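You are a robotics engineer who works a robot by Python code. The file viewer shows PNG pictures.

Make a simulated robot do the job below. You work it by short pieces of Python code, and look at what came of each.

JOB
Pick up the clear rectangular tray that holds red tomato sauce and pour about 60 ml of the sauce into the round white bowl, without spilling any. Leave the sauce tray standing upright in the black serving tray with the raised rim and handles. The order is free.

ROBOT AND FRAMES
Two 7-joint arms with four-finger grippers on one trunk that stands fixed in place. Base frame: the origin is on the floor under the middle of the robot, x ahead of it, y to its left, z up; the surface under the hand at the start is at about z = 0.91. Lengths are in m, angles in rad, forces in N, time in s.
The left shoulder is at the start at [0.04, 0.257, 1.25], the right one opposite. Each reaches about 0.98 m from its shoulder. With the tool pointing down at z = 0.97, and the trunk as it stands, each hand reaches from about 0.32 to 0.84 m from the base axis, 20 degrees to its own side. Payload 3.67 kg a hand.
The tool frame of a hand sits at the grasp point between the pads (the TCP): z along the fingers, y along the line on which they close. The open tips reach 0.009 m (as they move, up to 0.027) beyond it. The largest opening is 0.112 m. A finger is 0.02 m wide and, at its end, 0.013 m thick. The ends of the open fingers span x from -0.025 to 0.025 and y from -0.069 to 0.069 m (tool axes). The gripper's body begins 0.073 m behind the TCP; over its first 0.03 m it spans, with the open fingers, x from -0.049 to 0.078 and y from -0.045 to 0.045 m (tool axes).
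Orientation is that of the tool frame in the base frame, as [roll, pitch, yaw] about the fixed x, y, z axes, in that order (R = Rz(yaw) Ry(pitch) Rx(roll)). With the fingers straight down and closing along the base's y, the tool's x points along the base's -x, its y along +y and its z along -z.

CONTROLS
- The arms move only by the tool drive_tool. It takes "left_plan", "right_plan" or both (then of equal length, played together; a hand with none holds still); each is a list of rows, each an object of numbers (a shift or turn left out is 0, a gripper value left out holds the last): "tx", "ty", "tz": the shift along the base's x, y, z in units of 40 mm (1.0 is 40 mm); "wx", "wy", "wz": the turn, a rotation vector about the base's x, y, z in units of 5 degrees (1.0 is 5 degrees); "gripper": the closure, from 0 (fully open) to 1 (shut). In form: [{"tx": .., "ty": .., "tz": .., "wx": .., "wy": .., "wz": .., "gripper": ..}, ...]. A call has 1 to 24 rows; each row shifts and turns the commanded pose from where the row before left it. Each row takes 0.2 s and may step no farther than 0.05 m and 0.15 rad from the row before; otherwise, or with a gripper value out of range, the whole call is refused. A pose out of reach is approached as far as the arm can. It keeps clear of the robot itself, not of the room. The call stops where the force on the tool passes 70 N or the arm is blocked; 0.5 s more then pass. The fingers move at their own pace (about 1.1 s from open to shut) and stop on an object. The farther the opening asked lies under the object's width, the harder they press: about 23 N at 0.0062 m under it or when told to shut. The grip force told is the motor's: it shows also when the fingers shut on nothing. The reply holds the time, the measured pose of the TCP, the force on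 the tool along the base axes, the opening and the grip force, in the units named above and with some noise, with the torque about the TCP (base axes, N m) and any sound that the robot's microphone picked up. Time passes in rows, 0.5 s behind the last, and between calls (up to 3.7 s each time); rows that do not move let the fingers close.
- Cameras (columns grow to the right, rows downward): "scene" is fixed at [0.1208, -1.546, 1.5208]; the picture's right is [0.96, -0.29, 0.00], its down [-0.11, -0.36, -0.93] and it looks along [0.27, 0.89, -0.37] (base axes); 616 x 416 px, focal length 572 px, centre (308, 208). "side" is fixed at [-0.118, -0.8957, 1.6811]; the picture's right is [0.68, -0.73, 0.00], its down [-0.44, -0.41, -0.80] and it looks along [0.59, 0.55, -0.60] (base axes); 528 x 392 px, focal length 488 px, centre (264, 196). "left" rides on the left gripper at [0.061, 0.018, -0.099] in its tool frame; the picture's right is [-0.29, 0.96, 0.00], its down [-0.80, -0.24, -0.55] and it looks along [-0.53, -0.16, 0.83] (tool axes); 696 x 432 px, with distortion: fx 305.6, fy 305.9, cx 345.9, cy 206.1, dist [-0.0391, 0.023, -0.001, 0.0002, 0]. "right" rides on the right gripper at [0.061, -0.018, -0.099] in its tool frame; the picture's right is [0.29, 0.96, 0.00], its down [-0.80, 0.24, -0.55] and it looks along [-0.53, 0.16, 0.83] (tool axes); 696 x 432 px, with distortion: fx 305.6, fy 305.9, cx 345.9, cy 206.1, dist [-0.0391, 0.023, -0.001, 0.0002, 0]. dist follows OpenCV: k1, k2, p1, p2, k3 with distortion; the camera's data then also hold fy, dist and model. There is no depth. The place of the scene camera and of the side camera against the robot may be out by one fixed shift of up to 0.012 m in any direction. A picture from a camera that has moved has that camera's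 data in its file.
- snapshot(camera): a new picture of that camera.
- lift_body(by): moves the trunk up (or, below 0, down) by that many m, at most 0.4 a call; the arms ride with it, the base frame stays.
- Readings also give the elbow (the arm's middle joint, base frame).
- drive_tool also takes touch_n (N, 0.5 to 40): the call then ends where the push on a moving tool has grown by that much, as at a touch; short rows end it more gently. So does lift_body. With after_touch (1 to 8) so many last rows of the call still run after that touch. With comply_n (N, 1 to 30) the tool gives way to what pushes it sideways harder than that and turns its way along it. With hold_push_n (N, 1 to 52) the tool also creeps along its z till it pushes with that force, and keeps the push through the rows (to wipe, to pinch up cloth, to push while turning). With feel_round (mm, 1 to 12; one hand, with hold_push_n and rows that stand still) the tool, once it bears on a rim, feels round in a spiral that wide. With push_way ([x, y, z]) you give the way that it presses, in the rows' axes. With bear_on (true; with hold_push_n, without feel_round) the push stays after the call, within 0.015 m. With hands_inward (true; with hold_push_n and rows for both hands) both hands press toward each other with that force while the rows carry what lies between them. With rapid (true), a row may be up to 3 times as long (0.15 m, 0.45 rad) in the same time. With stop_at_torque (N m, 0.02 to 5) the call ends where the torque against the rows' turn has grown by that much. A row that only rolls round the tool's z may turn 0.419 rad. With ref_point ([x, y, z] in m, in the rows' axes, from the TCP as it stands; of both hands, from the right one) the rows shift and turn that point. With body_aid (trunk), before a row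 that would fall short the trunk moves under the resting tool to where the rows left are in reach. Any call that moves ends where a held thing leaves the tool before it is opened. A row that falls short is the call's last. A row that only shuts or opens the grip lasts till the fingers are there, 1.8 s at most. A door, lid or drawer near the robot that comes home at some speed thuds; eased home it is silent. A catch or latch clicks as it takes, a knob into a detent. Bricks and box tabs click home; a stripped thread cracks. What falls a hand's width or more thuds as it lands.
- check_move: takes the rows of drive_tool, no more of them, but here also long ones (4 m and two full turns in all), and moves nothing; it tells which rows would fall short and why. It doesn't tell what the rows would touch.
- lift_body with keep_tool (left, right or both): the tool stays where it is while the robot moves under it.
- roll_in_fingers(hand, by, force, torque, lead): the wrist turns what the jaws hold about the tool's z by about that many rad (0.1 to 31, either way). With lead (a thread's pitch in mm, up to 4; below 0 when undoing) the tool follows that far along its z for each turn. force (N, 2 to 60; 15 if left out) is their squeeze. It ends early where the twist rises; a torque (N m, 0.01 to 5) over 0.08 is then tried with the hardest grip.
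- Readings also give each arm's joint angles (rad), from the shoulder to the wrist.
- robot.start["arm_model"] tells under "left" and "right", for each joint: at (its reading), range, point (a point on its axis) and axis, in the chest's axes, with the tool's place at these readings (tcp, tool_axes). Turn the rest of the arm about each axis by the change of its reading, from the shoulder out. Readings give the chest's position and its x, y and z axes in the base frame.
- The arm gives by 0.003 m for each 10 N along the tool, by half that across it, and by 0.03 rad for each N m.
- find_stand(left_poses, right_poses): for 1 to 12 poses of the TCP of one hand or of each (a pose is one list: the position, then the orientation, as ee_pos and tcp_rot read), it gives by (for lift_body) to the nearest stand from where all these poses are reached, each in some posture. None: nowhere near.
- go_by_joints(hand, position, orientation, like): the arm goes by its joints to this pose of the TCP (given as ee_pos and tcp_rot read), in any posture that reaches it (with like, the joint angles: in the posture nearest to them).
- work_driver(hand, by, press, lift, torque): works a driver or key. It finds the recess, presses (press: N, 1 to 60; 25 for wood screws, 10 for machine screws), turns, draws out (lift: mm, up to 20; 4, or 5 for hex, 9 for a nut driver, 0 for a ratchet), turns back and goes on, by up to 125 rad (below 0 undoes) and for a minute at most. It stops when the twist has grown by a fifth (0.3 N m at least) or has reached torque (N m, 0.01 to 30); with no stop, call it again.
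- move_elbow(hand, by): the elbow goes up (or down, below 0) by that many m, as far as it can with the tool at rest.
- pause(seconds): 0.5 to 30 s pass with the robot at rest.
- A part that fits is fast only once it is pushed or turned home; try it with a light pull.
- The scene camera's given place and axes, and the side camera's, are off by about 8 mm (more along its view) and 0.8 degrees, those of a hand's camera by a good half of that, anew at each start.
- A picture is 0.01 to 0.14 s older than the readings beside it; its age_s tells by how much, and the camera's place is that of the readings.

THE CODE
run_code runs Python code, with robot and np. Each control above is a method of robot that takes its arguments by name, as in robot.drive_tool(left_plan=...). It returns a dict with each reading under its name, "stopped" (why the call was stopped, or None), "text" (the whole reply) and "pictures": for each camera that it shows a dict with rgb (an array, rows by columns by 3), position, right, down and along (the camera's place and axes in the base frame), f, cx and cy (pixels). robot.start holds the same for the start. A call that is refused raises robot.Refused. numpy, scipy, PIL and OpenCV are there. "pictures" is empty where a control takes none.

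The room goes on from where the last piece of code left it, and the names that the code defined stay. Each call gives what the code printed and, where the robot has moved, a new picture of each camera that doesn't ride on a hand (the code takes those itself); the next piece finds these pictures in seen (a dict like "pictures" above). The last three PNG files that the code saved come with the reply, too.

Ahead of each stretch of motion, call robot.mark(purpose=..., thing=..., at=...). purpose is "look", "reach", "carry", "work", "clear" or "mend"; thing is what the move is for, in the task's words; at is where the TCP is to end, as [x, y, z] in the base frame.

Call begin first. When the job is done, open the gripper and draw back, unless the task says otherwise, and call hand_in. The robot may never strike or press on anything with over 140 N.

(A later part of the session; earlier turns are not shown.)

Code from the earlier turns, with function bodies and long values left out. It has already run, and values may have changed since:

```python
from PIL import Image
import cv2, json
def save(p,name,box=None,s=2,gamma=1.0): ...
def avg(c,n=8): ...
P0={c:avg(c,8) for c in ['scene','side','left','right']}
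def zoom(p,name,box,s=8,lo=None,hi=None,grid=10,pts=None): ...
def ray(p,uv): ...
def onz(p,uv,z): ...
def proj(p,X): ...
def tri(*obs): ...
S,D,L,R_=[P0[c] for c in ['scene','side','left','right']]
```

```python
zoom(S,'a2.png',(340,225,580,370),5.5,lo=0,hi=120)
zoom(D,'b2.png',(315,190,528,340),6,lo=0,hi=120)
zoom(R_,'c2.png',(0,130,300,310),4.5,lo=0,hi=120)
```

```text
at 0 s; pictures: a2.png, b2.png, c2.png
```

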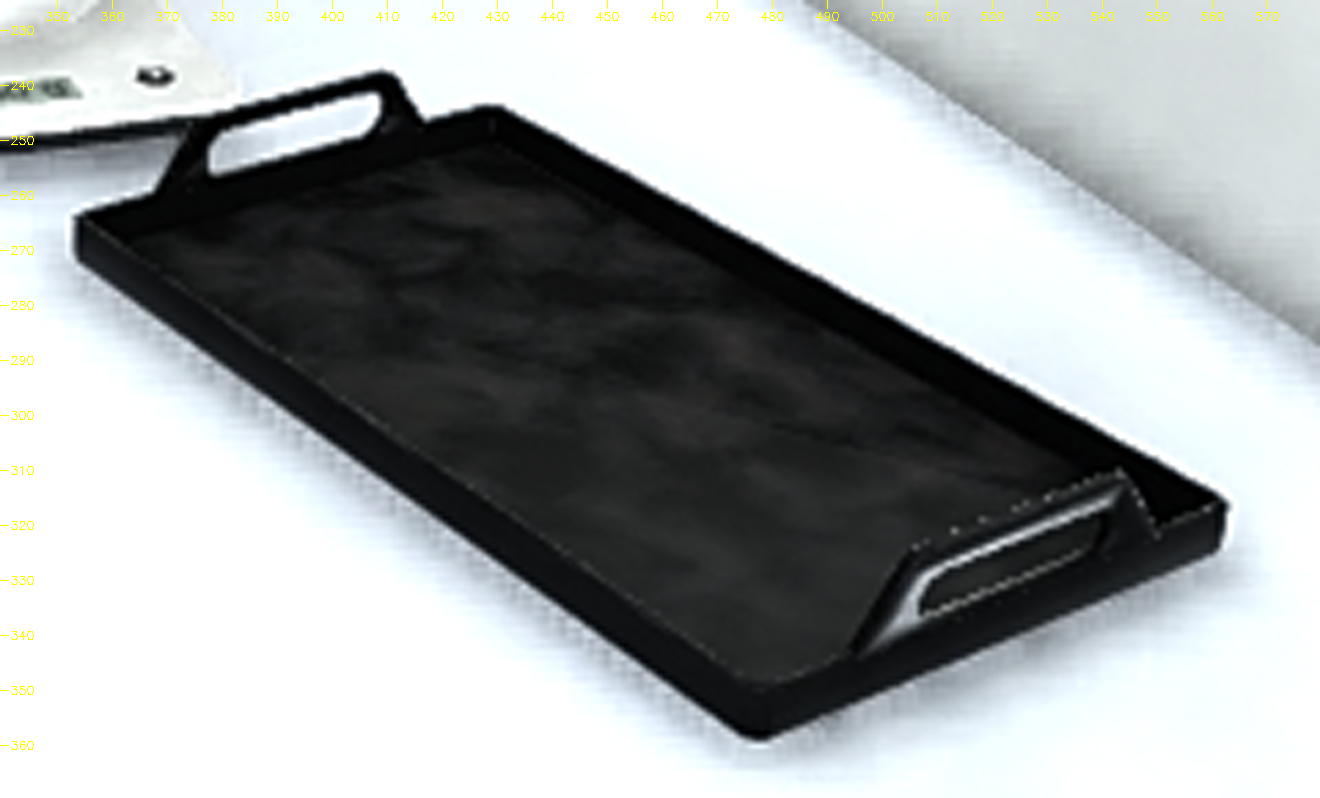

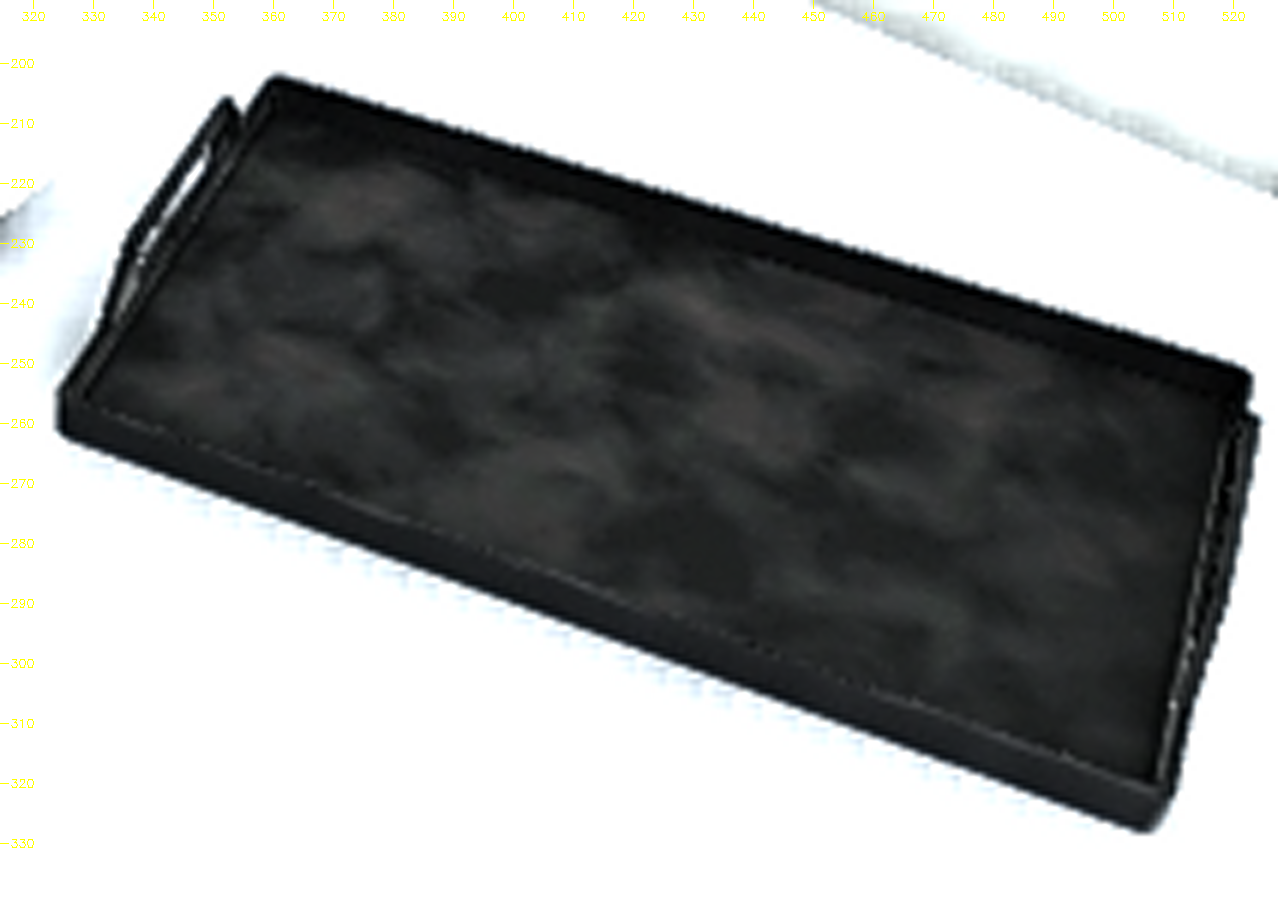

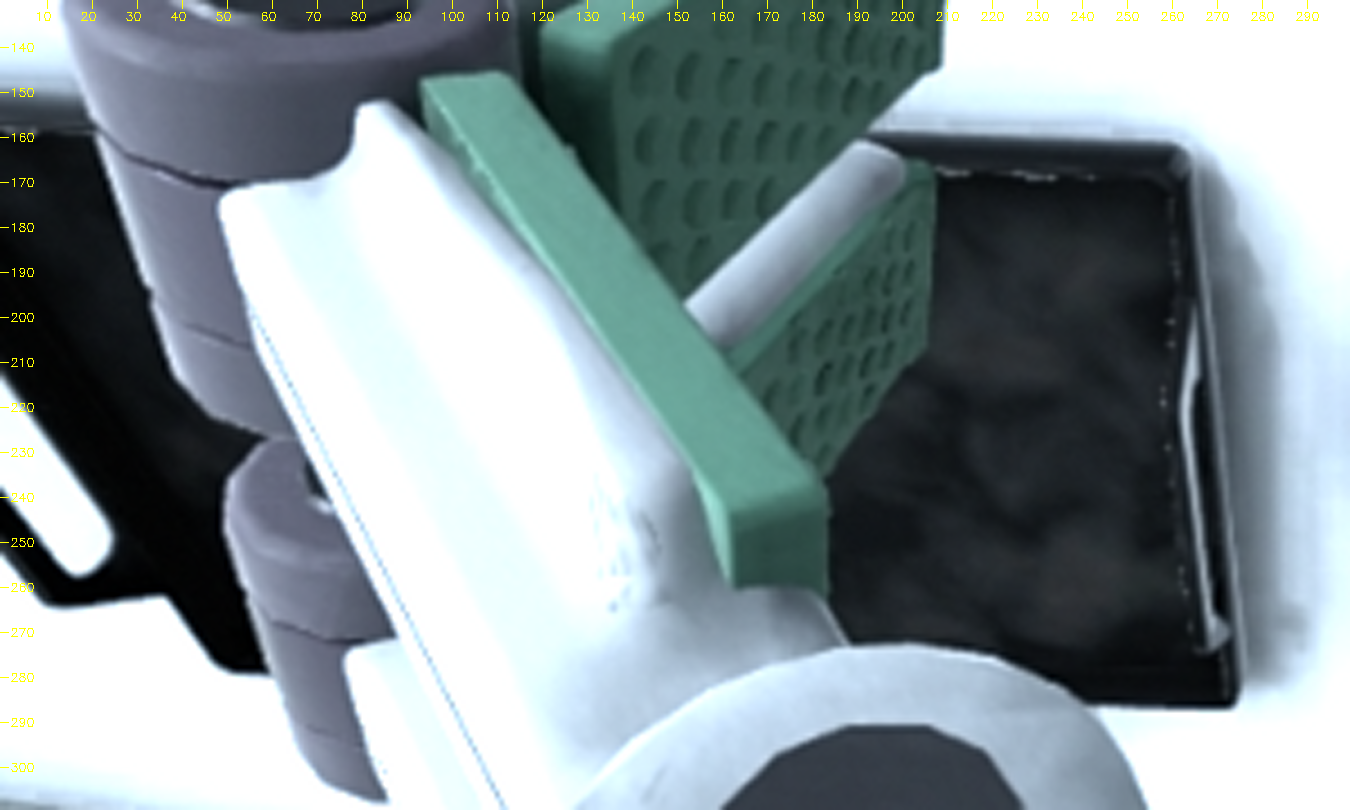

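```python
from scipy.optimize import least_squares
from scipy.spatial.transform import Rotation as Rot
obs={
'rimA':{'scene':(229.8,164.7),'side':(87.5,157.3)},
'rimB':{'scene':(238.3,156.8),'side':(86.3,142.3)},
'rimC':{'scene':(280.3,160),'side':(138.5,134.2)},
'rimD':{'scene':(273.5,167.4),'side':(142.3,148.3),'left':(447,100.3)},
'botA':{'scene':(233,184),'side':(95.5,176.8)},
'botD':{'scene':(272.5,187.3),'side':(142.5,168.6),'right':(642.5,237)},
'button':{'scene':(367.7,238.2),'side':(308,215.9),'right':(325,235.2)},
'd1':{'scene':(332.8,244.8),'side':(285.7,237.5),'right':(335,178)},
'd2':{'scene':(354.8,242.2),'side':(301.8,225.8),'right':(324,213.3)},
'd3':{'scene':(329,240.8),'side':(278.5,233.2),'right':(351.6,182.3)},
'd4':{'scene':(351.3,238.5),'side':(294.8,221.5),'right':(339.5,216.8)},
'k1':{'scene':(353,263.6),'side':(323.8,255),'right':(263.5,168)},
'k2':{'scene':(429.3,243.2),'side':(360,201.3),'right':(274,287)},
'k3':{'scene':(564,316),'side':(523.5,251),'right':(48,278.5)},
'k4':{'scene':(477.5,350),'side':(508,322.5)},
'k4b':{'scene':(477,360),'side':(506.5,329)},
'k1b':{'scene':(353,271.5),'side':(323.7,262.3),'right':(263.5,161.5)},
't1':{'scene':(419,160.7),'side':(299.5,110),'left':(346.5,336.5)},
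't2':{'scene':(390.8,163.3),'left':(331,308.5)},
't3':{'scene':(376,153.8),'left':(384,297)},
't4':{'scene':(404,151.7),'left':(396,326.5)},
'u1':{'scene':(325.5,176.5),'left':(377,204)},
'u2':{'scene':(316.5,166.3),'left':(443,188),'side':(183.5,133)},
'u3':{'scene':(359.5,163),'left':(453.3,253)},
'u4':{'scene':(351,155.8),'left':(499.5,243.3)},
'u5':{'scene':(309.5,159.3),'side':(168,123.7)},
'u6':{'scene':(306.3,157.3),'side':(162,122)},
'u7':{'scene':(346.5,154),'side':(197.5,105.7)},
}
cams=['scene','side','left','right']
def adj(p,v):
    q=dict(p);Rr=Rot.from_rotvec(v[3:]).as_matrix()
    q['position']=p['position']+v[:3]
    for k in['right','down','along']: q[k]=Rr@p[k]
    return q
names=list(obs)
X0=np.array([tri(*[(P0[c],uv) for c,uv in obs[n].items()])[0] for n in names])
def res(v):
    sh=v[24:27]
    C={c:adj(P0[c],v[6*i:6*i+6]+(np.r_[sh,0,0,0] if i<2 else 0)) for i,c in enumerate(cams)}
    X=dict(zip(names,v[27:].reshape(-1,3)));r=[]
    for n in names:
        for c,uv in obs[n].items(): r+=list((proj(C[c],X[n])[0]-uv)/0.5)
    for i in range(4):
        r+=list(v[6*i:6*i+3]/(.005 if i<2 else .0028))+list(v[6*i+3:6*i+6]/(.008 if i<2 else .005))
    r+=list(sh/.005)
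    for g in [['rimA','rimB','rimC','rimD','u1','u2','u3','u4','u5','u6','u7'],['button','d1','d2','d3','d4'],['k1','k2','k3','k4'],['t1','t2','t3','t4'],['k4b','k1b','botA','botD']]:
        z=np.array([X[n][2] for n in g]); r+=list((z-z.mean())/.0015)
    return np.array(r)
sol=least_squares(res,np.r_[np.zeros(27),X0.ravel()],loss='soft_l1')
v=sol.x;print(sol.cost,v[:24].reshape(4,6),v[24:27])
CA={c:v[6*i:6*i+6]+(np.r_[v[24:27],0,0,0] if i<2 else 0) for i,c in enumerate(cams)}
C0={c:adj(P0[c],CA[c]) for c in cams}
X=dict(zip(names,v[27:].reshape(-1,3)))
for n in names: print(n,X[n],[(proj(C0[c],X[n])[0]-uv).round(1) for c,uv in obs[n].items()])
```

```text
16.80865254083047 [[-0.0012 -0.0002  0.0028  0.0057 -0.0112  0.0091]
 [-0.0002  0.0024  0.001   0.0081 -0.0039  0.0004]
 [ 0.0009  0.0002 -0.0047  0.0039  0.0013 -0.0034]
 [-0.0005 -0.0009  0.0015  0.0015  0.002   0.0069]] [-0.0014  0.0021  0.0047]
rimA [0.3833 0.2429 0.9793] [array([-0.1, -0.2]), array([0.1, 0.1])]
rimB [0.4245 0.3188 0.9799] [array([-0.1,  0.3]), array([ 0. , -0.2])]
rimC [0.5542 0.2475 0.9799] [array([0. , 0.1]), array([-0. , -0.1])]
rimD [0.5126 0.1741 0.9794] [array([-0.3,  0.1]), array([-0.7, -0. ]), array([-0. ,  0.4])]
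botA [0.3922 0.2449 0.9096] [array([0.2, 0.3]), array([-0.2, -0. ])]
botD [0.5106 0.1826 0.9088] [array([-0.2,  0.2]), array([ 0.4, -0.2]), array([ 0.1, -0. ])]
button [ 0.638  -0.3296  0.9354] [array([-0.,  0.]), array([0.2, 0.1]), array([ 0.1, -0. ])]
d1 [ 0.5403 -0.3421  0.935 ] [array([-0.3, -0.1]), array([0.3, 0.2]), array([0.1, 0.1])]
d2 [ 0.5994 -0.3415  0.9349] [array([ 0.2, -0.2]), array([ 0.2, -0.2]), array([ 0.1, -0.3])]
d3 [ 0.5395 -0.3191  0.9355] [array([ 0.2, -0. ]), array([-0.1,  0.1]), array([ 0., -0.])]
d4 [ 0.5991 -0.3186  0.935 ] [array([ 0.3, -0.2]), array([-0.3,  0. ]), array([-0.1, -0.1])]
k1 [ 0.558  -0.4372  0.9276] [array([-0.2, -0.1]), array([-0.8,  0.3]), array([-0.3,  0.4])]
k2 [ 0.7823 -0.3842  0.9285] [array([ 0.1, -0. ]), array([-0.2,  0. ]), array([-0., -0.])]
k3 [ 0.8765 -0.7619  0.9289] [array([0.1, 0.1]), array([-0.1, -0. ]), array([ 0., -0.])]
k4 [ 0.6512 -0.8145  0.9284] [array([-0.2,  0.2]), array([ 0.1, -0.3])]
k4b [ 0.6518 -0.8167  0.9092] [array([ 0., -0.]), array([-0. ,  0.1])]
k1b [ 0.5578 -0.4409  0.9089] [array([-0., -0.]), array([ 0. , -0.1]), array([-0., -0.])]
t1 [ 0.8918 -0.0867  1.0488] [array([-0.2,  0. ]), array([ 0.3, -0.5]), array([-0. , -0.2])]
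t2 [ 0.8012 -0.0889  1.0488] [array([ 0. , -0.1]), array([-0., -0.])]
t3 [0.7976 0.0111 1.0497] [array([ 0.2, -0. ]), array([ 0. , -0.2])]
t4 [0.8909 0.0137 1.0486] [array([-0.2,  0.1]), array([0. , 0.2])]
u1 [0.6487 0.0409 0.9803] [array([ 0.8, -0.1]), array([-0. , -0.3])]
u2 [0.6507 0.1513 0.98  ] [array([-0.2, -0.2]), array([ 0.1, -0.1]), array([1.3, 0.1])]
u3 [0.8007 0.1528 0.9791] [array([-0.1, -0.1]), array([-0. ,  0.1])]
u4 [0.8022 0.2381 0.9794] [array([-0.2,  0. ]), array([-0. ,  0.1])]
u5 [0.653  0.2345 0.9797] [array([ 0.2, -0.2]), array([-0.1,  0.2])]
u6 [0.6481 0.2577 0.9798] [array([0.1, 0. ]), array([-0.1,  0. ])]
u7 [0.7958 0.263  0.9798] [array([ 0.1, -0.1]), array([-0.1,  0.1])]
at 0 s; pictures: none, as the robot has not moved
```

```python
S,D,L,R_=[C0[c] for c in cams]
rimpts={'right':[(336,236),(340,220),(350,205),(362,192.5),(380,180),(395,174.5),(412,173),(435,176.5),(460,184.5),(474,194.5),(340,251),(349,264),(362,277),(380,286),(400,287),(420,283.5),(440,278.5)],
'scene':[(293.5,208),(297,203.5),(305,199.7),(318,196.7),(330,196.2),(342,197.3),(355,200.8),(363,204),(367,209),(363,215.5),(355,221),(345,222.8),(332,223),(318,222),(308,220),(299,215.3)],
'side':[(235,214.5),(245,219),(257,221),(270,219.7),(282,215),(292,210.5),(298,204),(299.3,197),(295,187),(257,174.3),(267,174.5)],
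'left':[(151.5,185),(156,170),(170,159),(200,153.5),(225,157.5),(250,175),(264,195),(268.5,212),(263,230),(248,245)]}
def bowlrim(b,t):
    r=b[3]+b[4]*np.cos(2*t)+b[5]*np.sin(2*t)+b[6]*np.cos(3*t)+b[7]*np.sin(3*t)+b[8]*np.cos(4*t)+b[9]*np.sin(4*t)
    z=b[2]+b[10]*np.cos(t)+b[11]*np.sin(t)+b[12]*np.cos(2*t)+b[13]*np.sin(2*t)+b[14]*np.cos(3*t)+b[15]*np.sin(3*t)+b[16]*np.cos(4*t)+b[17]*np.sin(4*t)
    return np.c_[b[0]+r*np.cos(t),b[1]+r*np.sin(t),z]
tt=np.linspace(0,2*np.pi,721)
def dcurve(c,pts):
    out=[]
    for q in pts:
        i=np.argmin(((c[:-1]-q)**2).sum(1)); t=c[i+1]-c[i]; t/=np.linalg.norm(t); e=q-c[i]; out.append(t[0]*e[1]-t[1]*e[0])
    return out
def rb(b):
    r=[]
    for c,pts in rimpts.items(): r+=dcurve(proj(C0[c],bowlrim(b,tt)),np.array(pts,float))
    return np.r_[r,b[4:]/.004]
sb=least_squares(rb,np.r_[.57,-.22,.985,.09,np.zeros(14)],diff_step=None);BW=sb.x;print(BW,np.abs(sb.fun).max())
br=bowlrim(BW,tt);print(br.min(0),br.max(0))
TC=np.mean([X[n] for n in['rimA','rimB','rimC','rimD']],0);TC[2]=0.9092
ax=(X['rimC']+X['rimD']-X['rimA']-X['rimB']);TY=np.arctan2(ax[1],ax[0]);print(TC,np.degrees(TY))
Rz=lambda a:Rot.from_euler('z',a).as_matrix()
loc=lambda P:(P-TC)@Rz(TY)
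for uv in [(485,0),(466,51),(449.3,92),(558.5,0),(534,51),(520,81),(455,103),(490,110)]: print('rim L',uv,loc(onz(L,uv,.9795)))
for z in(.929,.932):
  for uv in [(533,2),(511,50),(489,99),(453,92),(486,100)]: print('sauce L',z,uv,loc(onz(L,uv,z)))
  for uv in [(232.8,177.3),(239.5,171.2),(277.5,173.7),(272,180.7)]: print('sauce S',z,uv,loc(onz(S,uv,z)))
  for uv in [(94,169.7),(142,161.8),(92,156.5),(139.5,149.5)]: print('sauce D',z,uv,loc(onz(D,uv,z)))
print('handle',loc(tri((S,(218,160.5)),(D,(68.5,154)))[0]), loc(tri((S,(216,178.5)),(D,(68.8,175)))[0]))
for uv in [(461,155),(474,153),(463.5,182),(475.5,179.5)]: print('other handle',onz(L,uv,.977))
def rect(p,W=480,H=184,m=.15):
    o=X['d3'];ex=(X['d4']-X['d3']+X['d2']-X['d1'])/2;ey=(X['d1']-X['d3']+X['d2']-X['d4'])/2
    a,b=np.meshgrid(np.linspace(-m*.4,1+m*.4,W),np.linspace(-m,1+m,H))
    uv=proj(p,o+a.reshape(-1,1)*ex+b.reshape(-1,1)*ey).reshape(H,W,2).astype(np.float32)
    im=cv2.remap(np.asarray(p['rgb'],np.float32),uv[...,0],uv[...,1],cv2.INTER_CUBIC)
    return (np.clip((im-im.min())/(im.max()-im.min()+1e-6),0,1)*255).astype(np.uint8)
Image.fromarray(np.vstack([rect(R_),rect(D),rect(S)])).save('a.png')
import subprocess;print(subprocess.run("fc-list | head -20",shell=True,capture_output=True,text=True).stdout)
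```

```text
[ 0.57   -0.2281  0.9837  0.0964 -0.001   0.0001 -0.0002  0.0002 -0.0002  0.0008 -0.0004 -0.0008  0.0018  0.0003 -0.0003 -0.001   0.0026 -0.0012] 1.4906060152420233
[ 0.4745 -0.3256  0.979 ] [ 0.665  -0.1311  0.989 ]
[0.4686 0.2458 0.9092] -28.42475086602004
rim L (485, 0) [-0.0464 -0.0414  0.0703]
rim L (466, 51) [ 0.0091 -0.0414  0.0703]
rim L (449.3, 92) [ 0.0612 -0.0434  0.0703]
rim L (558.5, 0) [-0.0637  0.0439  0.0703]
rim L (534, 51) [-0.0088  0.0444  0.0703]
rim L (520, 81) [0.0282 0.045  0.0703]
rim L (455, 103) [ 0.0735 -0.03    0.0703]
rim L (490, 110) [0.0725 0.0225 0.0703]
sauce L 0.929 (533, 2) [-0.0618  0.041   0.0198]
sauce L 0.929 (511, 50) [-0.0035  0.0403  0.0198]
sauce L 0.929 (489, 99) [0.0664 0.0398 0.0198]
sauce L 0.929 (453, 92) [ 0.068  -0.0191  0.0198]
sauce L 0.929 (486, 100) [0.0687 0.0359 0.0198]
sauce S 0.929 (232.8, 177.3) [-0.072  -0.0236  0.0198]
sauce S 0.929 (239.5, 171.2) [-0.0715  0.0452  0.0198]
sauce S 0.929 (277.5, 173.7) [0.0624 0.049  0.0198]
sauce S 0.929 (272, 180.7) [ 0.064  -0.0272  0.0198]
sauce D 0.929 (94, 169.7) [-0.0661 -0.03    0.0198]
sauce D 0.929 (142, 161.8) [ 0.0679 -0.0317  0.0198]
sauce D 0.929 (92, 156.5) [-0.0679  0.0454  0.0198]
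sauce D 0.929 (139.5, 149.5) [0.0696 0.0406 0.0198]
sauce L 0.932 (533, 2) [-0.0614  0.0395  0.0228]
sauce L 0.932 (511, 50) [-0.0035  0.0388  0.0228]
sauce L 0.932 (489, 99) [0.0659 0.0383 0.0228]
sauce L 0.932 (453, 92) [ 0.0675 -0.0202  0.0228]
sauce L 0.932 (486, 100) [0.0683 0.0344 0.0228]
sauce S 0.932 (232.8, 177.3) [-0.0689 -0.0322  0.0228]
sauce S 0.932 (239.5, 171.2) [-0.0685  0.0362  0.0228]
sauce S 0.932 (277.5, 173.7) [0.0648 0.04   0.0228]
sauce S 0.932 (272, 180.7) [ 0.0664 -0.0357  0.0228]
sauce D 0.932 (94, 169.7) [-0.0657 -0.0349  0.0228]
sauce D 0.932 (142, 161.8) [ 0.0677 -0.0367  0.0228]
sauce D 0.932 (92, 156.5) [-0.0676  0.0402  0.0228]
sauce D 0.932 (139.5, 149.5) [0.0694 0.0354 0.0228]
handle [-0.123  -0.0159  0.0732] [-0.1366 -0.0121  0.0063]
other handle [0.6022 0.1857 0.977 ]
other handle [0.6047 0.2053 0.977 ]
other handle [0.6515 0.1852 0.977 ]
other handle [0.6525 0.2044 0.977 ]
at 0 s; pictures: a.png
```

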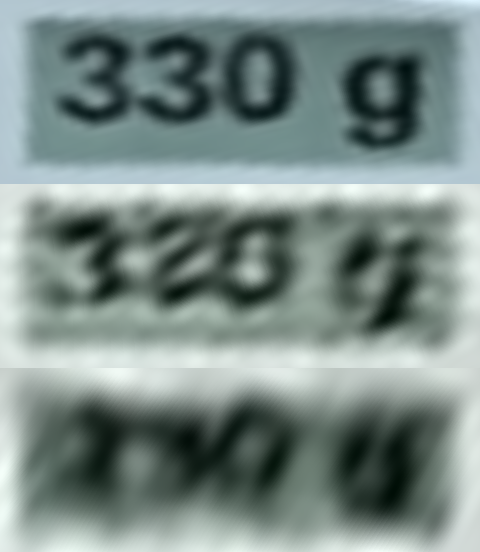

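```python
from PIL import ImageFont,ImageDraw
import PIL;print(PIL.__version__)
from scipy import ndimage as ndi
font=ImageFont.load_default(size=160)
def tex(txt,sw=4,W=800,H=400):
    im=Image.new('L',(W,H),0);ImageDraw.Draw(im).text((W/2,H/2),txt,font=font,fill=255,anchor='mm',stroke_width=sw,stroke_fill=255)
    return np.asarray(im,np.float32)/255
print([font.getlength(str(i)) for i in range(10)])
t=tex('330 g')
Image.fromarray(np.vstack([rect(R_,800,307),np.repeat((255-255*t).astype(np.uint8)[...,None],3,2)])).save('a.png')
def nn(p,box,s,name):
    a=np.asarray(p['rgb'])[box[1]:box[3],box[0]:box[2]];Image.fromarray(cv2.resize(a.astype(np.uint8),None,fx=s,fy=s,interpolation=cv2.INTER_NEAREST)).save(name)
nn(D,(274,217,306,242),25,'b.png');nn(S,(325,234,359,249),25,'c.png')
```

```text
12.3.0
[93.0, 93.0, 93.0, 93.0, 93.0, 93.0, 93.0, 93.0, 93.0, 93.0]
at 0 s; pictures: a.png, b.png, c.png
```

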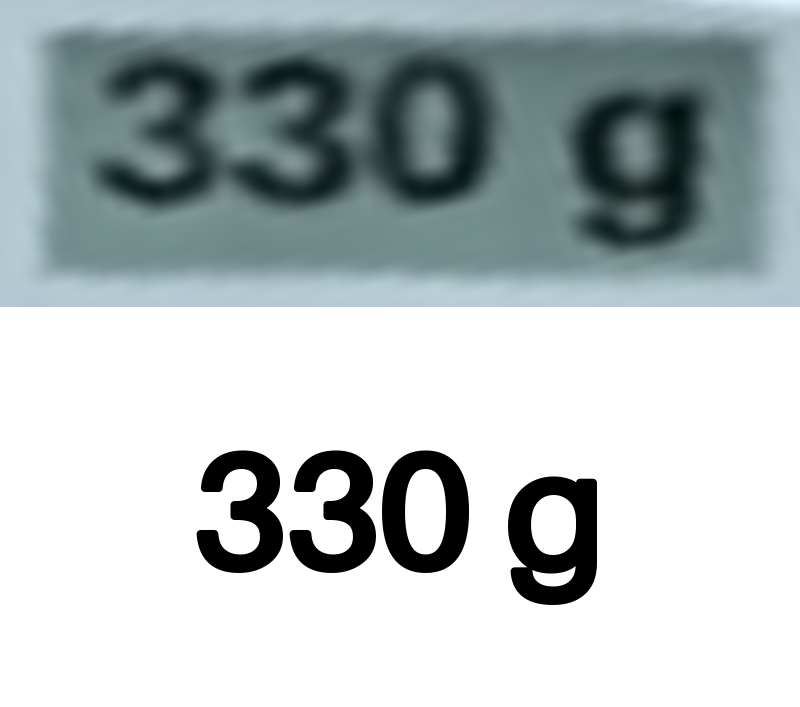

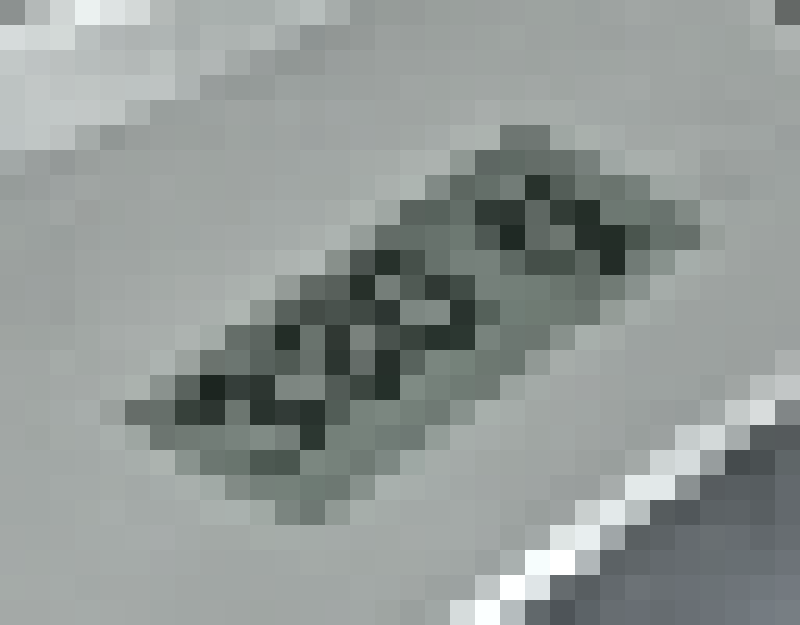

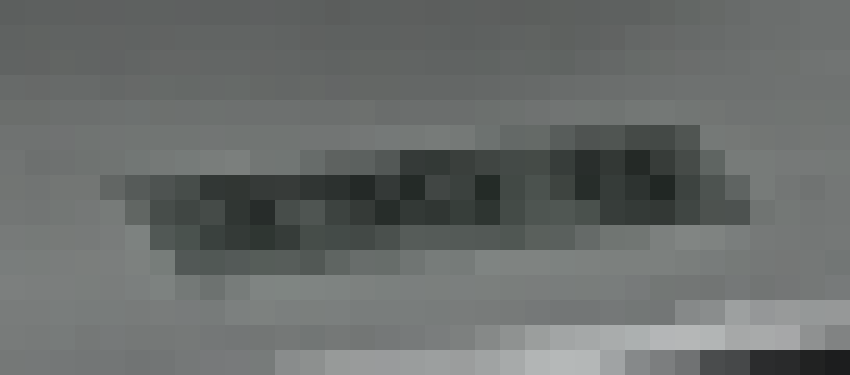

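```python
from functools import lru_cache
@lru_cache(None)
def glyphsdf(ch):
    im=Image.new('L',(240,300),0);ImageDraw.Draw(im).text((120,200),ch,font=font,fill=255,anchor='ms')
    m=np.asarray(im)>127
    return (ndi.distance_transform_edt(~m)-ndi.distance_transform_edt(m)).astype(np.float32)
DO=(X['d1']+X['d2']+X['d3']+X['d4'])/4
def dispgrid(p,ss=5,pad=2):
    uv=proj(p,np.array([X[k] for k in['d1','d2','d3','d4']]));x0,y0=np.floor(uv.min(0)-pad).astype(int);x1,y1=np.ceil(uv.max(0)+pad).astype(int)
    Q=np.array([[-30,-11.5],[30,-11.5],[30,11.5],[-30,11.5]],np.float32)
    W=DO+np.c_[Q[:,0],-Q[:,1],np.zeros(4)]/1000
    H=cv2.getPerspectiveTransform(proj(p,W).astype(np.float32),Q)
    u,v=np.meshgrid(x0+(np.arange((x1-x0)*ss)-ss//2)/ss,y0+(np.arange((y1-y0)*ss)-ss//2)/ss)
    g=cv2.perspectiveTransform(np.dstack([u,v]).astype(np.float64),H)
    gc=g[ss//2::ss,ss//2::ss]
    return dict(box=(x0,y0,x1,y1),g=g,ss=ss,mask=(abs(gc[...,0])<33)&(abs(gc[...,1])<14.5))
def render(G,txt,T,c):
    # T: x first digit, pitch, baseline, sx, sy, stroke, gx ; c: affine(6), blur, 
    g=G['g'];ss=G['ss']
    a=g[...,0]*(1+c[2])+g[...,1]*c[3]+c[0];b=g[...,1]*(1+c[5])+g[...,0]*c[4]+c[1]
    d=np.full(a.shape,99.)
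    for ch,x in list(zip(txt,T[0]+T[1]*np.arange(3)))+[('g',T[6])]:
        d=np.minimum(d,ndi.map_coordinates(glyphsdf(ch),[(b-T[2])/T[4]+200,(a-x)/T[3]+120],order=1,cval=99))
    ink=1/(1+np.exp(np.clip((d-T[5])/1.5,-30,30)))
    bg=1/(1+np.exp(np.clip(np.maximum(abs(a)-T[7],abs(b)-T[8])/.3,-30,30)))
    cols=[]
    for im,s in((ink,c[6]),(bg,c[7])):
        im=cv2.GaussianBlur(im,(21,21),abs(s)*ss+1e-3)[ss//2::ss,ss//2::ss]
        cols+=[im,cv2.GaussianBlur(im,(0,0),1.0)]
    bb=b[ss//2::ss,ss//2::ss]
    cols+=[np.ones_like(bb),cols[2]*bb/10]
    return np.dstack(cols)
def patch(p,G):
    x0,y0,x1,y1=G['box'];return np.asarray(p['rgb'],float)[y0:y1,x0:x1]@[.299,.587,.114]
def resid(p,G,txt,T,c):
    A=render(G,txt,T,c)[G['mask']];y=patch(p,G)[G['mask']]
    return A@np.linalg.lstsq(A,y,rcond=None)[0]-y
GG={c:dispgrid(C0[c]) for c in['right','side','scene']}
T0=np.array([-20.3,11.4,5,.125,.125,4,20,30,11.5]);c0=np.array([0,0,0,0,0,0,.4,.4])
f=least_squares(lambda v:resid(R_,GG['right'],'330',v[:9],np.r_[v[9:11],0,v[11:13],0,v[13:15]]),np.r_[T0,0,0,0,0,.4,.4],x_scale=np.r_[1,1,1,.01,.01,1,1,1,1,1,1,.03,.03,.1,.1],diff_step=1e-3)
T=f.x[:9];print(f.x,f.fun.std())
CC={}
rng=np.random.default_rng(0)
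for c in['side','scene']:
    best=None
    for k in range(8):
        f=least_squares(lambda v:resid(C0[c],GG[c],'330',T,v),c0+np.r_[rng.normal(0,.7,2),np.zeros(4),-.1,0],x_scale=np.r_[1,1,.03,.03,.03,.03,.1,.1])
        if best is None or f.cost<best.cost:best=f
    CC[c]=best.x;print(c,best.x,best.fun.std())
    sc=sorted((round(resid(C0[c],GG[c],str(n),T,CC[c]).std(),2),n) for n in range(320,420));print(sc[:8])
```

```text
[-20.5262  11.2549   4.6735   0.1103   0.1203  -2.0908  19.5109  29.8881  11.9649  -0.5676   0.0801  -0.0106   0.0072   0.7925   0.4705] 4.625618050433278
side [ 0.0103  0.2259  0.002  -0.0315 -0.0023  0.0076  0.3772  0.2416] 9.441546388798512
[(np.float64(9.44), 330), (np.float64(9.99), 336), (np.float64(10.33), 380), (np.float64(10.65), 335), (np.float64(10.77), 386), (np.float64(11.4), 338), (np.float64(11.45), 339), (np.float64(11.47), 385)]
scene [ 0.4465 -0.9478  0.0016 -0.0343 -0.0013  0.0301  0.5035  0.2887] 4.557598944057908
[(np.float64(4.56), 330), (np.float64(5.04), 336), (np.float64(5.05), 339), (np.float64(5.15), 335), (np.float64(5.43), 338), (np.float64(5.53), 320), (np.float64(5.6), 390), (np.float64(5.66), 350)]
at 0 s; pictures: none, as the robot has not moved
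```

```python
AM=robot.start['arm_model'];CH=np.array(robot.start['chest position']);CHR=np.array(robot.start['chest axes']).T
def rod(a,t):
    K=np.array([[0,-a[2],a[1]],[a[2],0,-a[0]],[-a[1],a[0],0]]);return np.eye(3)+np.sin(t)*K+(1-np.cos(t))*K@K
AMn={h:{k:np.array(v,float) for k,v in AM[h].items()} for h in AM}
def fk(h,q,ch=None):
    m=AMn[h];Rm=CHR.copy();t=(CH if ch is None else np.array(ch)).copy();pts=[];axs=[]
    for i in range(7):
        a=m['axis'][i]/np.linalg.norm(m['axis'][i]);p=m['point'][i]
        pts.append(Rm@p+t);axs.append(Rm@a)
        Ri=rod(a,q[i]-m['at'][i]);t=t+Rm@(p-Ri@p);Rm=Rm@Ri
    return Rm@m['tcp']+t,Rm@m['tool_axes'].T,np.array(pts),np.array(axs)
def ik(h,p,Rt,q,it=40):
    q=np.array(q,float);lo,hi=AMn[h]['range'].T
    for k in range(it):
        P,Rm,pts,axs=fk(h,q);e=np.r_[p-P,.3*Rot.from_matrix(Rt@Rm.T).as_rotvec()]
        if np.linalg.norm(e)<2e-4:break
        J=np.vstack([np.cross(axs,P-pts).T,.3*axs.T]);e*=min(1,.1/np.linalg.norm(e))
        dq=J.T@np.linalg.solve(J@J.T+1e-4*np.eye(6),e)
        bl=((q+dq<lo+.05)|(q+dq>hi-.05))
        if bl.any(): J[:,bl]=0;dq=J.T@np.linalg.solve(J@J.T+1e-4*np.eye(6),e)
        q=np.clip(q+dq,lo+.05,hi-.05)
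    return q,np.linalg.norm(e)
print(fk('right',AMn['right']['at'])[:3]);print(fk('left',AMn['left']['at'])[:3])
Ry=lambda a:rod([0,1,0],a)
rad=np.radians
RD=np.diag([-1.,1,-1])
# sauce model (tray frame, origin bottom centre)
g=np.stack(np.meshgrid(np.arange(-.0745,.075,.001),np.arange(-.0445,.045,.001),np.arange(.0025,.070,.001),indexing='ij'),-1).reshape(-1,3)
g=g+rng.uniform(-.0005,.0005,g.shape)
hl=.0655+g[:,2]*(.0065/.07);hw=.035+g[:,2]*(.006/.07)
VOX=g[np.hypot(np.maximum(abs(g[:,0])-hl+.007,0),np.maximum(abs(g[:,1])-hw+.007,0))<.007]
print('cap',len(VOX)/1000,'now',(VOX[:,2]<.0232).sum()/1000)
def lipof(phi):
    d=np.array([np.cos(phi),np.sin(phi)]);return np.r_[np.sign(np.round(d,6))*[.065,.034]+.007*d,.07]
def tiltR(phi,th): return rod([-np.sin(phi),np.cos(phi),0],th)
def hold(phi,th):
    n=tiltR(phi,th)[2];return ((VOX-lipof(phi))@n<0).sum()/1000
for phi in(0,15,30,45,60,75,90):print(phi,[int(hold(rad(phi),rad(t))) for t in range(25,71,5)])
```

```text
(array([ 0.4055, -0.3663,  1.1951]), array([[-1.    , -0.001 ,  0.0027],
       [-0.001 ,  1.    ,  0.0028],
       [-0.0027,  0.0028, -1.    ]]), array([[ 0.0406, -0.1807,  1.2489],
       [ 0.0406, -0.2561,  1.2489],
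       [ 0.04  , -0.3552,  1.285 ],
       [ 0.0694, -0.5831,  1.3788],
       [ 0.1881, -0.53  ,  1.4007],
       [ 0.4048, -0.3669,  1.4166],
       [ 0.405 , -0.3669,  1.3616]]))
(array([0.4224, 0.0543, 1.3152]), array([[-1.    ,  0.0001,  0.0028],
       [ 0.0001,  1.    , -0.0008],
       [-0.0028, -0.0008, -1.    ]]), array([[0.0406, 0.1815, 1.2489],
       [0.0406, 0.2569, 1.2489],
       [0.1255, 0.3105, 1.2811],
       [0.3349, 0.4089, 1.3709],
       [0.3816, 0.3024, 1.4328],
       [0.4217, 0.0545, 1.5367],
       [0.4219, 0.0545, 1.4817]]))
cap 711.182 now 203.095
0 [349, 279, 227, 187, 154, 126, 102, 81, 62, 45]
15 [316, 245, 191, 150, 117, 90, 66, 47, 30, 16]
30 [307, 231, 174, 130, 96, 69, 47, 30, 18, 10]
45 [321, 243, 177, 128, 90, 62, 42, 27, 16, 8]
60 [359, 283, 211, 151, 105, 72, 48, 31, 18, 10]
75 [419, 354, 286, 219, 163, 117, 81, 52, 31, 17]
90 [498, 450, 399, 343, 285, 234, 191, 152, 118, 85]
at 0 s; pictures: none, as the robot has not moved
```

```python
CP=np.array([.061,-.018,-.099]);CRt=np.array([[.29,.957,0],[-.798,.24,-.553],[-.53,.16,.833]])
def camat(p,Rt):
    q=dict(P0['right']);q['position']=p+Rt@CP;q['right'],q['down'],q['along']=(Rt@CRt.T).T;return q
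def hitbox(o,E,lo,hi):
    d=E-o;t0=(lo-o)/d;t1=(hi-o)/d;a=np.minimum(t0,t1).max(1);b=np.maximum(t0,t1).min(1);return (a<b)&(b>0)&(a<1)
DP=DO+np.array([[x,y,0] for x in(-.025,-.014,-.003,.008) for y in(.009,.002,-.005)])
BC=np.array([.570,-.228,.985])
def vis(p,Rt,Tp,TR):
    c=camat(p,Rt);o=c['position'];uv=proj(c,DP)
    ok=(uv[:,0]>5)&(uv[:,0]<690)&(uv[:,1]>5)&(uv[:,1]<315+(uv[:,0]-256)*.16)&((DP-o)@c['along']>0)
    E=(DP-p)@Rt
    for s in(1,-1):
        for lo,hi in(([-.025,.043,-.03],[.025,.058,.019]),([-.027,.044,-.04],[.027,.067,-.015]),([-.025,.025,-.065],[.025,.055,-.035])):
            lo=np.array(lo)*[1,s,1];hi=np.array(hi)*[1,s,1];ok&=~hitbox(CP,E,np.minimum(lo,hi),np.maximum(lo,hi))
    Z=DP+(o-DP)*((.984-DP[:,2])/(o[2]-DP[:,2]))[:,None];ok&=np.hypot(*(Z-BC)[:,:2].T)>.098
    E=(DP-Tp)@TR;oo=(o-Tp)@TR
    ok&=~hitbox(oo,E,np.array([-.135,-.011,0]),np.array([-.07,.011,.07]))
    return ok.mean(),(ok&~hitbox(oo,E,np.array([-.073,-.042,0]),np.array([.073,.042,.07]))).mean()
out=[]
for flip in(0,1):
 for al in(-45,-30,-15,0,15,30):
  for gu in(-.035,0,.035):
   Gp=np.array([gu,0,.058]);GR=Ry(rad(-al))@RD@Rz(np.pi*flip)
   for phi in(-150,-120,-60,-45,-30,-15,0,15,30,45,60,120,150):
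    th={0:47,15:41,30:38,45:38,60:40,120:40,150:38}[abs(phi)]
    for psi in range(-180,180,15):
     TR=Rz(rad(psi))@tiltR(rad(phi),rad(th));lp=np.array([.570,-.240,1.04]);Tp=lp-TR@lipof(rad(phi))
     p=Tp+TR@Gp;Rt=TR@GR;v1,v2=vis(p,Rt,Tp,TR)
     if v1>.7: out.append((flip,al,gu,phi,psi,round(v1,2),round(v2,2),(p-.222*Rt[:,2]).round(2)))
for o in out:
    if o[6]>.7:print(*o)
print(len(out))
```

```text
0 -45 0.035 -120 -60 0.83 0.83 [ 0.6  -0.45  1.26]
0 15 0 -60 45 1.0 1.0 [ 0.6  -0.34  1.26]
0 15 0 -60 60 1.0 1.0 [ 0.63 -0.33  1.26]
0 15 0 -60 75 1.0 1.0 [ 0.65 -0.31  1.26]
0 15 0 -60 90 1.0 1.0 [ 0.66 -0.29  1.26]
0 15 0 -45 75 0.83 0.83 [ 0.63 -0.28  1.27]
0 30 -0.035 -60 60 0.92 0.92 [ 0.58 -0.41  1.27]
0 30 -0.035 -60 75 1.0 1.0 [ 0.62 -0.4   1.27]
0 30 -0.035 -60 90 1.0 1.0 [ 0.66 -0.38  1.27]
0 30 -0.035 -45 60 0.75 0.75 [ 0.57 -0.37  1.29]
0 30 -0.035 -45 75 0.83 0.83 [ 0.61 -0.36  1.29]
0 30 0 -60 30 0.83 0.83 [ 0.52 -0.37  1.26]
0 30 0 -60 45 1.0 1.0 [ 0.55 -0.38  1.26]
0 30 0 -60 60 0.83 0.83 [ 0.59 -0.38  1.26]
0 30 0 -45 30 0.83 0.83 [ 0.53 -0.33  1.28]
0 30 0 -45 45 1.0 1.0 [ 0.56 -0.34  1.28]
0 30 0 -45 60 1.0 1.0 [ 0.58 -0.34  1.28]
0 30 0 -30 45 0.83 0.83 [ 0.56 -0.3   1.29]
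1 -45 0 150 -150 0.83 0.83 [ 0.49 -0.32  1.29]
1 -45 0.035 -120 -75 1.0 0.92 [ 0.55 -0.45  1.26]
1 -45 0.035 -120 -60 0.92 0.92 [ 0.6  -0.45  1.26]
1 -45 0.035 120 -150 0.92 0.92 [ 0.44 -0.4   1.26]
1 -45 0.035 120 -135 1.0 1.0 [ 0.48 -0.43  1.26]
1 -45 0.035 120 -120 0.92 0.92 [ 0.54 -0.45  1.26]
1 -45 0.035 120 -105 0.83 0.83 [ 0.59 -0.45  1.26]
1 -45 0.035 150 -150 0.75 0.75 [ 0.46 -0.34  1.31]
1 -45 0.035 150 -135 1.0 1.0 [ 0.49 -0.36  1.31]
1 -45 0.035 150 -120 1.0 1.0 [ 0.53 -0.38  1.31]
1 -45 0.035 150 -105 1.0 0.75 [ 0.57 -0.38  1.31]
1 -30 0 120 -150 0.83 0.83 [ 0.52 -0.37  1.26]
1 -30 0 120 -135 1.0 1.0 [ 0.55 -0.38  1.26]
1 -30 0 120 -120 0.83 0.83 [ 0.59 -0.38  1.26]
1 -30 0 150 -135 0.83 0.83 [ 0.56 -0.3   1.29]
1 -30 0.035 120 -120 0.92 0.92 [ 0.58 -0.41  1.27]
1 -30 0.035 120 -105 1.0 1.0 [ 0.62 -0.4   1.27]
1 -30 0.035 120 -90 1.0 1.0 [ 0.66 -0.38  1.27]
1 -15 0 120 -135 1.0 1.0 [ 0.6  -0.34  1.26]
1 -15 0 120 -120 1.0 1.0 [ 0.63 -0.33  1.26]
1 -15 0 120 -105 1.0 1.0 [ 0.65 -0.31  1.26]
1 -15 0 120 -90 1.0 1.0 [ 0.66 -0.29  1.26]
258
at 0 s; pictures: none, as the robot has not moved
```

```python
def eul(Rm):return Rot.from_matrix(Rm).as_euler('xyz')
def pose(r,h='right'):return np.array(r[h+'_ee_pos']),Rot.from_euler('xyz',r[h+'_tcp_rot']).as_matrix()
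def row(p0,R0,p1,R1,g=None):
    d=(p1-p0)/.04;w=Rot.from_matrix(R1@R0.T).as_rotvec()/rad(5)
    o=dict(zip(['tx','ty','tz','wx','wy','wz'],map(float,np.r_[d,w])))
    if g is not None:o['gripper']=float(g)
    return o
def slerp(R0,R1,s):return Rot.from_rotvec(s*Rot.from_matrix(R1@R0.T).as_rotvec()).as_matrix()@R0
pr,Rr=pose(robot.start);pl,Rl=pose(robot.start,'left')
for al in(0,10,15,20,25,30):
    Gp=np.array([0,0,.058]);GR=Ry(rad(-al))@RD
    pg=TC+Rz(TY)@Gp;Rg=Rz(TY)@GR
    q=AMn['right']['at']
    for s in np.linspace(0,1,20):q,e=ik('right',pr+s*(pg-pr),slerp(Rr,Rg,s),q)
    print(al,q,round(e,4),fk('right',q)[2][[3,5]].round(2).tolist())
    pre=pg-.1*Rg[:,2]
    print(robot.check_move(right_plan=[row(pr,Rr,pre,Rg),row(pre,Rg,pg,Rg)],left_plan=[row(pl,Rl,np.array([.45,.5,1.35]),Rl),{}])['text'])
```

```text
0 [-1.1019  2.4972  1.1157  2.1999 -1.4011  0.7957 -1.1865] 0.1 [[0.31, -0.44, 1.37], [0.4, -0.07, 1.24]]
right hand would fall short: row 1, 2 (row 1: joint 1, 2 at its end (1 is at the shoulder); short by 0.291 m and 0.227 rad; another posture of the arm reaches the last pose; with body_aid the robot looks for a place from which the rows are in reach)
10 [-1.1019  2.5028  1.1306  2.2321 -1.5705  0.8474 -1.0988] 0.1 [[0.31, -0.44, 1.37], [0.38, -0.07, 1.25]]
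right hand would fall short: row 1, 2 (row 1: joint 1, 2 at its end (1 is at the shoulder); short by 0.302 m and 0.244 rad; another posture of the arm reaches the last pose; with body_aid the robot looks for a place from which the rows are in reach)
15 [-1.1019  2.5063  1.1361  2.2481 -1.6506  0.8767 -1.0613] 0.1 [[0.31, -0.44, 1.37], [0.38, -0.07, 1.25]]
right hand would fall short: row 1, 2 (row 1: joint 1, 2 at its end (1 is at the shoulder); short by 0.306 m and 0.262 rad; another posture of the arm reaches the last pose; with body_aid the robot looks for a place from which the rows are in reach)
20 [-1.1019  2.5103  1.1402  2.2638 -1.728   0.9079 -1.0282] 0.1 [[0.32, -0.44, 1.37], [0.37, -0.06, 1.25]]
right hand would fall short: row 1, 2 (row 1: joint 1, 2 at its end (1 is at the shoulder); short by 0.311 m and 0.297 rad; another posture of the arm reaches the last pose; with body_aid the robot looks for a place from which the rows are in reach)
25 [-1.1019  2.5149  1.143   2.2793 -1.8028  0.9407 -0.9993] 0.1 [[0.32, -0.44, 1.37], [0.36, -0.06, 1.25]]
right hand would fall short: row 1, 2 (row 1: joint 1, 2 at its end (1 is at the shoulder); short by 0.317 m and 0.314 rad; another posture of the arm reaches the last pose; with body_aid the robot looks for a place from which the rows are in reach)
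30 [-1.1019  2.501   1.1419  2.3073 -1.8832  0.9708 -0.9794] 0.1 [[0.31, -0.44, 1.37], [0.35, -0.06, 1.24]]
right hand would fall short: row 1, 2 (row 1: joint 1, 2 at its end (1 is at the shoulder); short by 0.323 m and 0.367 rad; another posture of the arm reaches the last pose; with body_aid the robot looks for a place from which the rows are in reach)
at 0 s; pictures: scene, side
```

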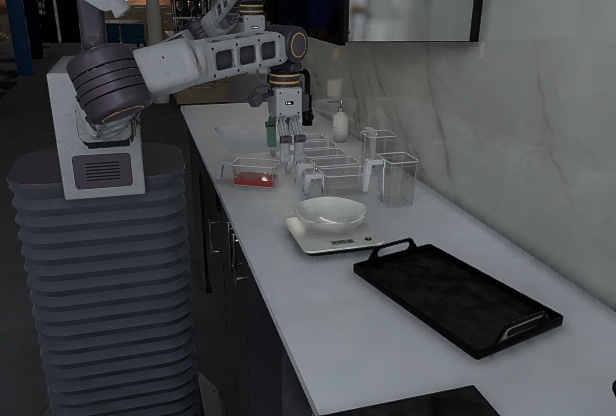

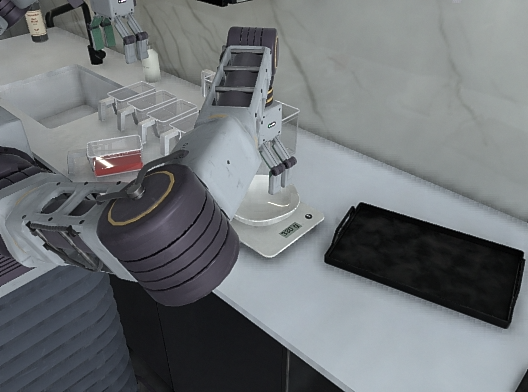

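```python
lo,hi=AMn['right']['range'].T
for al in(0,10,15,20,25,30):
    Gp=np.array([0,0,.058]);GR=Ry(rad(-al))@RD
    pg=TC+Rz(TY)@Gp;Rg=Rz(TY)@GR
    sols=[]
    for k in range(40):
        q,e=ik('right',pg,Rg,np.clip(np.array([1.5,0,-1.3,1,-1.5,1.3,-1.3])*[1,1,rng.choice([1,-1]),1,1,1,1]+rng.normal(0,.5,7),lo,hi),80)
        if e<1e-3:sols.append(q)
    sols.sort(key=lambda q:q[0])
    print(al,len(sols),robot.find_stand(right_poses=[list(map(float,np.r_[pg,eul(Rg)]))])['text'])
    for q in sols[::max(1,len(sols)//4)]:print('  ',q.round(2),fk('right',q)[2][[3,5]].round(2).tolist())
```

```text
0 33 by: 0.0
   [ 0.97 -0.35 -1.06  1.17  0.72 -1.9   1.71] [[0.31, -0.11, 1.08], [0.47, 0.25, 1.19]]
   [ 1.06 -0.31 -1.15  1.17 -2.27  1.84 -1.37] [[0.33, -0.12, 1.1], [0.47, 0.25, 1.19]]
   [ 1.27 -0.25 -1.39  1.17 -1.94  1.68 -1.27] [[0.36, -0.14, 1.16], [0.47, 0.25, 1.19]]
   [ 1.5  -0.24 -1.65  1.17 -1.61  1.49 -1.23] [[0.37, -0.14, 1.22], [0.47, 0.25, 1.19]]
   [ 1.87 -0.34 -2.07  1.17 -1.03  1.17 -1.32] [[0.35, -0.11, 1.33], [0.47, 0.25, 1.19]]
10 33 by: 0.0
   [ 1.01 -0.35 -1.16  1.21  0.65 -1.91  1.77] [[0.32, -0.11, 1.09], [0.43, 0.26, 1.19]]
   [ 1.12 -0.31 -1.28  1.21 -2.31  1.84 -1.3 ] [[0.34, -0.12, 1.12], [0.43, 0.26, 1.19]]
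   [ 1.38 -0.27 -1.54  1.21 -1.94  1.65 -1.18] [[0.36, -0.13, 1.19], [0.43, 0.26, 1.19]]
   [ 1.56 -0.28 -1.72  1.21 -1.68  1.5  -1.14] [[0.37, -0.13, 1.24], [0.43, 0.26, 1.19]]
   [ 1.78 -0.34 -1.94  1.21 -1.38  1.31 -1.15] [[0.36, -0.11, 1.3], [0.43, 0.26, 1.19]]
15 28 by: 0.0
   [ 1.05 -0.35 -1.24  1.22 -2.5   1.9  -1.33] [[0.32, -0.11, 1.1], [0.42, 0.27, 1.18]]
   [ 1.15 -0.32 -1.34  1.22 -2.33  1.84 -1.26] [[0.34, -0.12, 1.12], [0.42, 0.27, 1.18]]
   [ 1.47 -0.29 -1.65  1.22 -1.88  1.61 -1.12] [[0.37, -0.12, 1.21], [0.42, 0.27, 1.18]]
   [ 1.64 -0.32 -1.81  1.22 -1.65  1.47 -1.09] [[0.36, -0.12, 1.26], [0.42, 0.27, 1.18]]
20 30 by: 0.0
   [ 1.08 -0.35 -1.3   1.23 -2.51  1.9  -1.29] [[0.33, -0.11, 1.11], [0.4, 0.28, 1.18]]
   [ 1.2  -0.33 -1.41  1.23 -2.33  1.84 -1.22] [[0.34, -0.11, 1.14], [0.4, 0.28, 1.18]]
   [ 1.44 -0.32 -1.63  1.23 -1.99  1.67 -1.1 ] [[0.36, -0.12, 1.2], [0.4, 0.28, 1.18]]
   [ 1.52 -0.32 -1.71  1.23 -1.89  1.61 -1.08] [[0.36, -0.11, 1.23], [0.4, 0.28, 1.18]]
   [ 1.65 -0.35 -1.83  1.23 -1.71  1.5  -1.05] [[0.36, -0.11, 1.27], [0.4, 0.28, 1.18]]
25 31 by: 0.0
   [ 1.16 -0.35 -1.41  1.23  0.68 -1.88  1.92] [[0.33, -0.11, 1.13], [0.39, 0.29, 1.17]]
   [ 1.19 -0.35 -1.44  1.23  0.73 -1.87  1.94] [[0.34, -0.11, 1.13], [0.39, 0.29, 1.17]]
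   [ 1.32 -0.34 -1.56  1.23 -2.22  1.78 -1.13] [[0.35, -0.11, 1.17], [0.39, 0.29, 1.17]]
   [ 1.43 -0.34 -1.65  1.23 -2.07  1.71 -1.08] [[0.36, -0.11, 1.2], [0.39, 0.29, 1.17]]
   [ 1.52 -0.35 -1.73  1.23 -1.95  1.64 -1.05] [[0.36, -0.11, 1.23], [0.39, 0.29, 1.17]]
30 0 by: -0.1
at 0 s; pictures: scene, side
```

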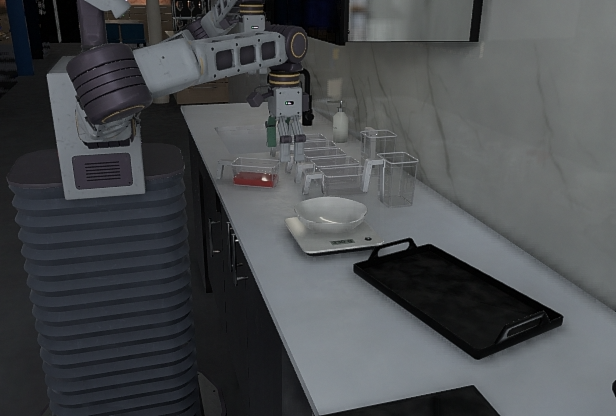

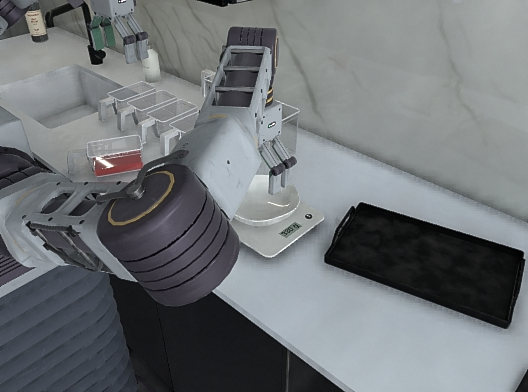

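```python
for o in out:
    if o[0]==0 and -150<o[4]<=30 and -30<=o[1]<=30:print(*o)
for n in ['LiberationSans-Bold.ttf','arialbd.ttf','DejaVuSans-Bold.ttf','FreeSansBold.ttf']:
    try: ImageFont.truetype(n,20);print(n,'ok')
    except Exception as e: print(n,'none')
zoom(S,'a.png',(200,0,616,200),3.3,grid=20)
save(D,'b.png',s=2.5,gamma=.8)
print([onz(S,uv,.909) for uv in[(486,225),(580,287)]])
```

```text
0 15 -0.035 15 30 0.75 0.0 [ 0.57 -0.23  1.3 ]
0 15 -0.035 60 30 0.83 0.0 [ 0.45 -0.2   1.27]
0 30 -0.035 15 30 0.83 0.0 [ 0.52 -0.26  1.32]
0 30 0 -60 30 0.83 0.83 [ 0.52 -0.37  1.26]
0 30 0 -45 30 0.83 0.83 [ 0.53 -0.33  1.28]
0 30 0 15 30 0.75 0.0 [ 0.55 -0.25  1.3 ]
0 30 0 30 30 0.75 0.0 [ 0.51 -0.24  1.29]
0 30 0 45 30 0.83 0.0 [ 0.47 -0.23  1.28]
0 30 0 60 30 0.83 0.0 [ 0.43 -0.22  1.26]
LiberationSans-Bold.ttf none
arialbd.ttf none
DejaVuSans-Bold.ttf none
FreeSansBold.ttf none
[array([ 1.0134, -0.2797,  0.909 ]), array([ 1.018 , -0.6446,  0.909 ])]
at 0 s; pictures: a.png, b.png
```

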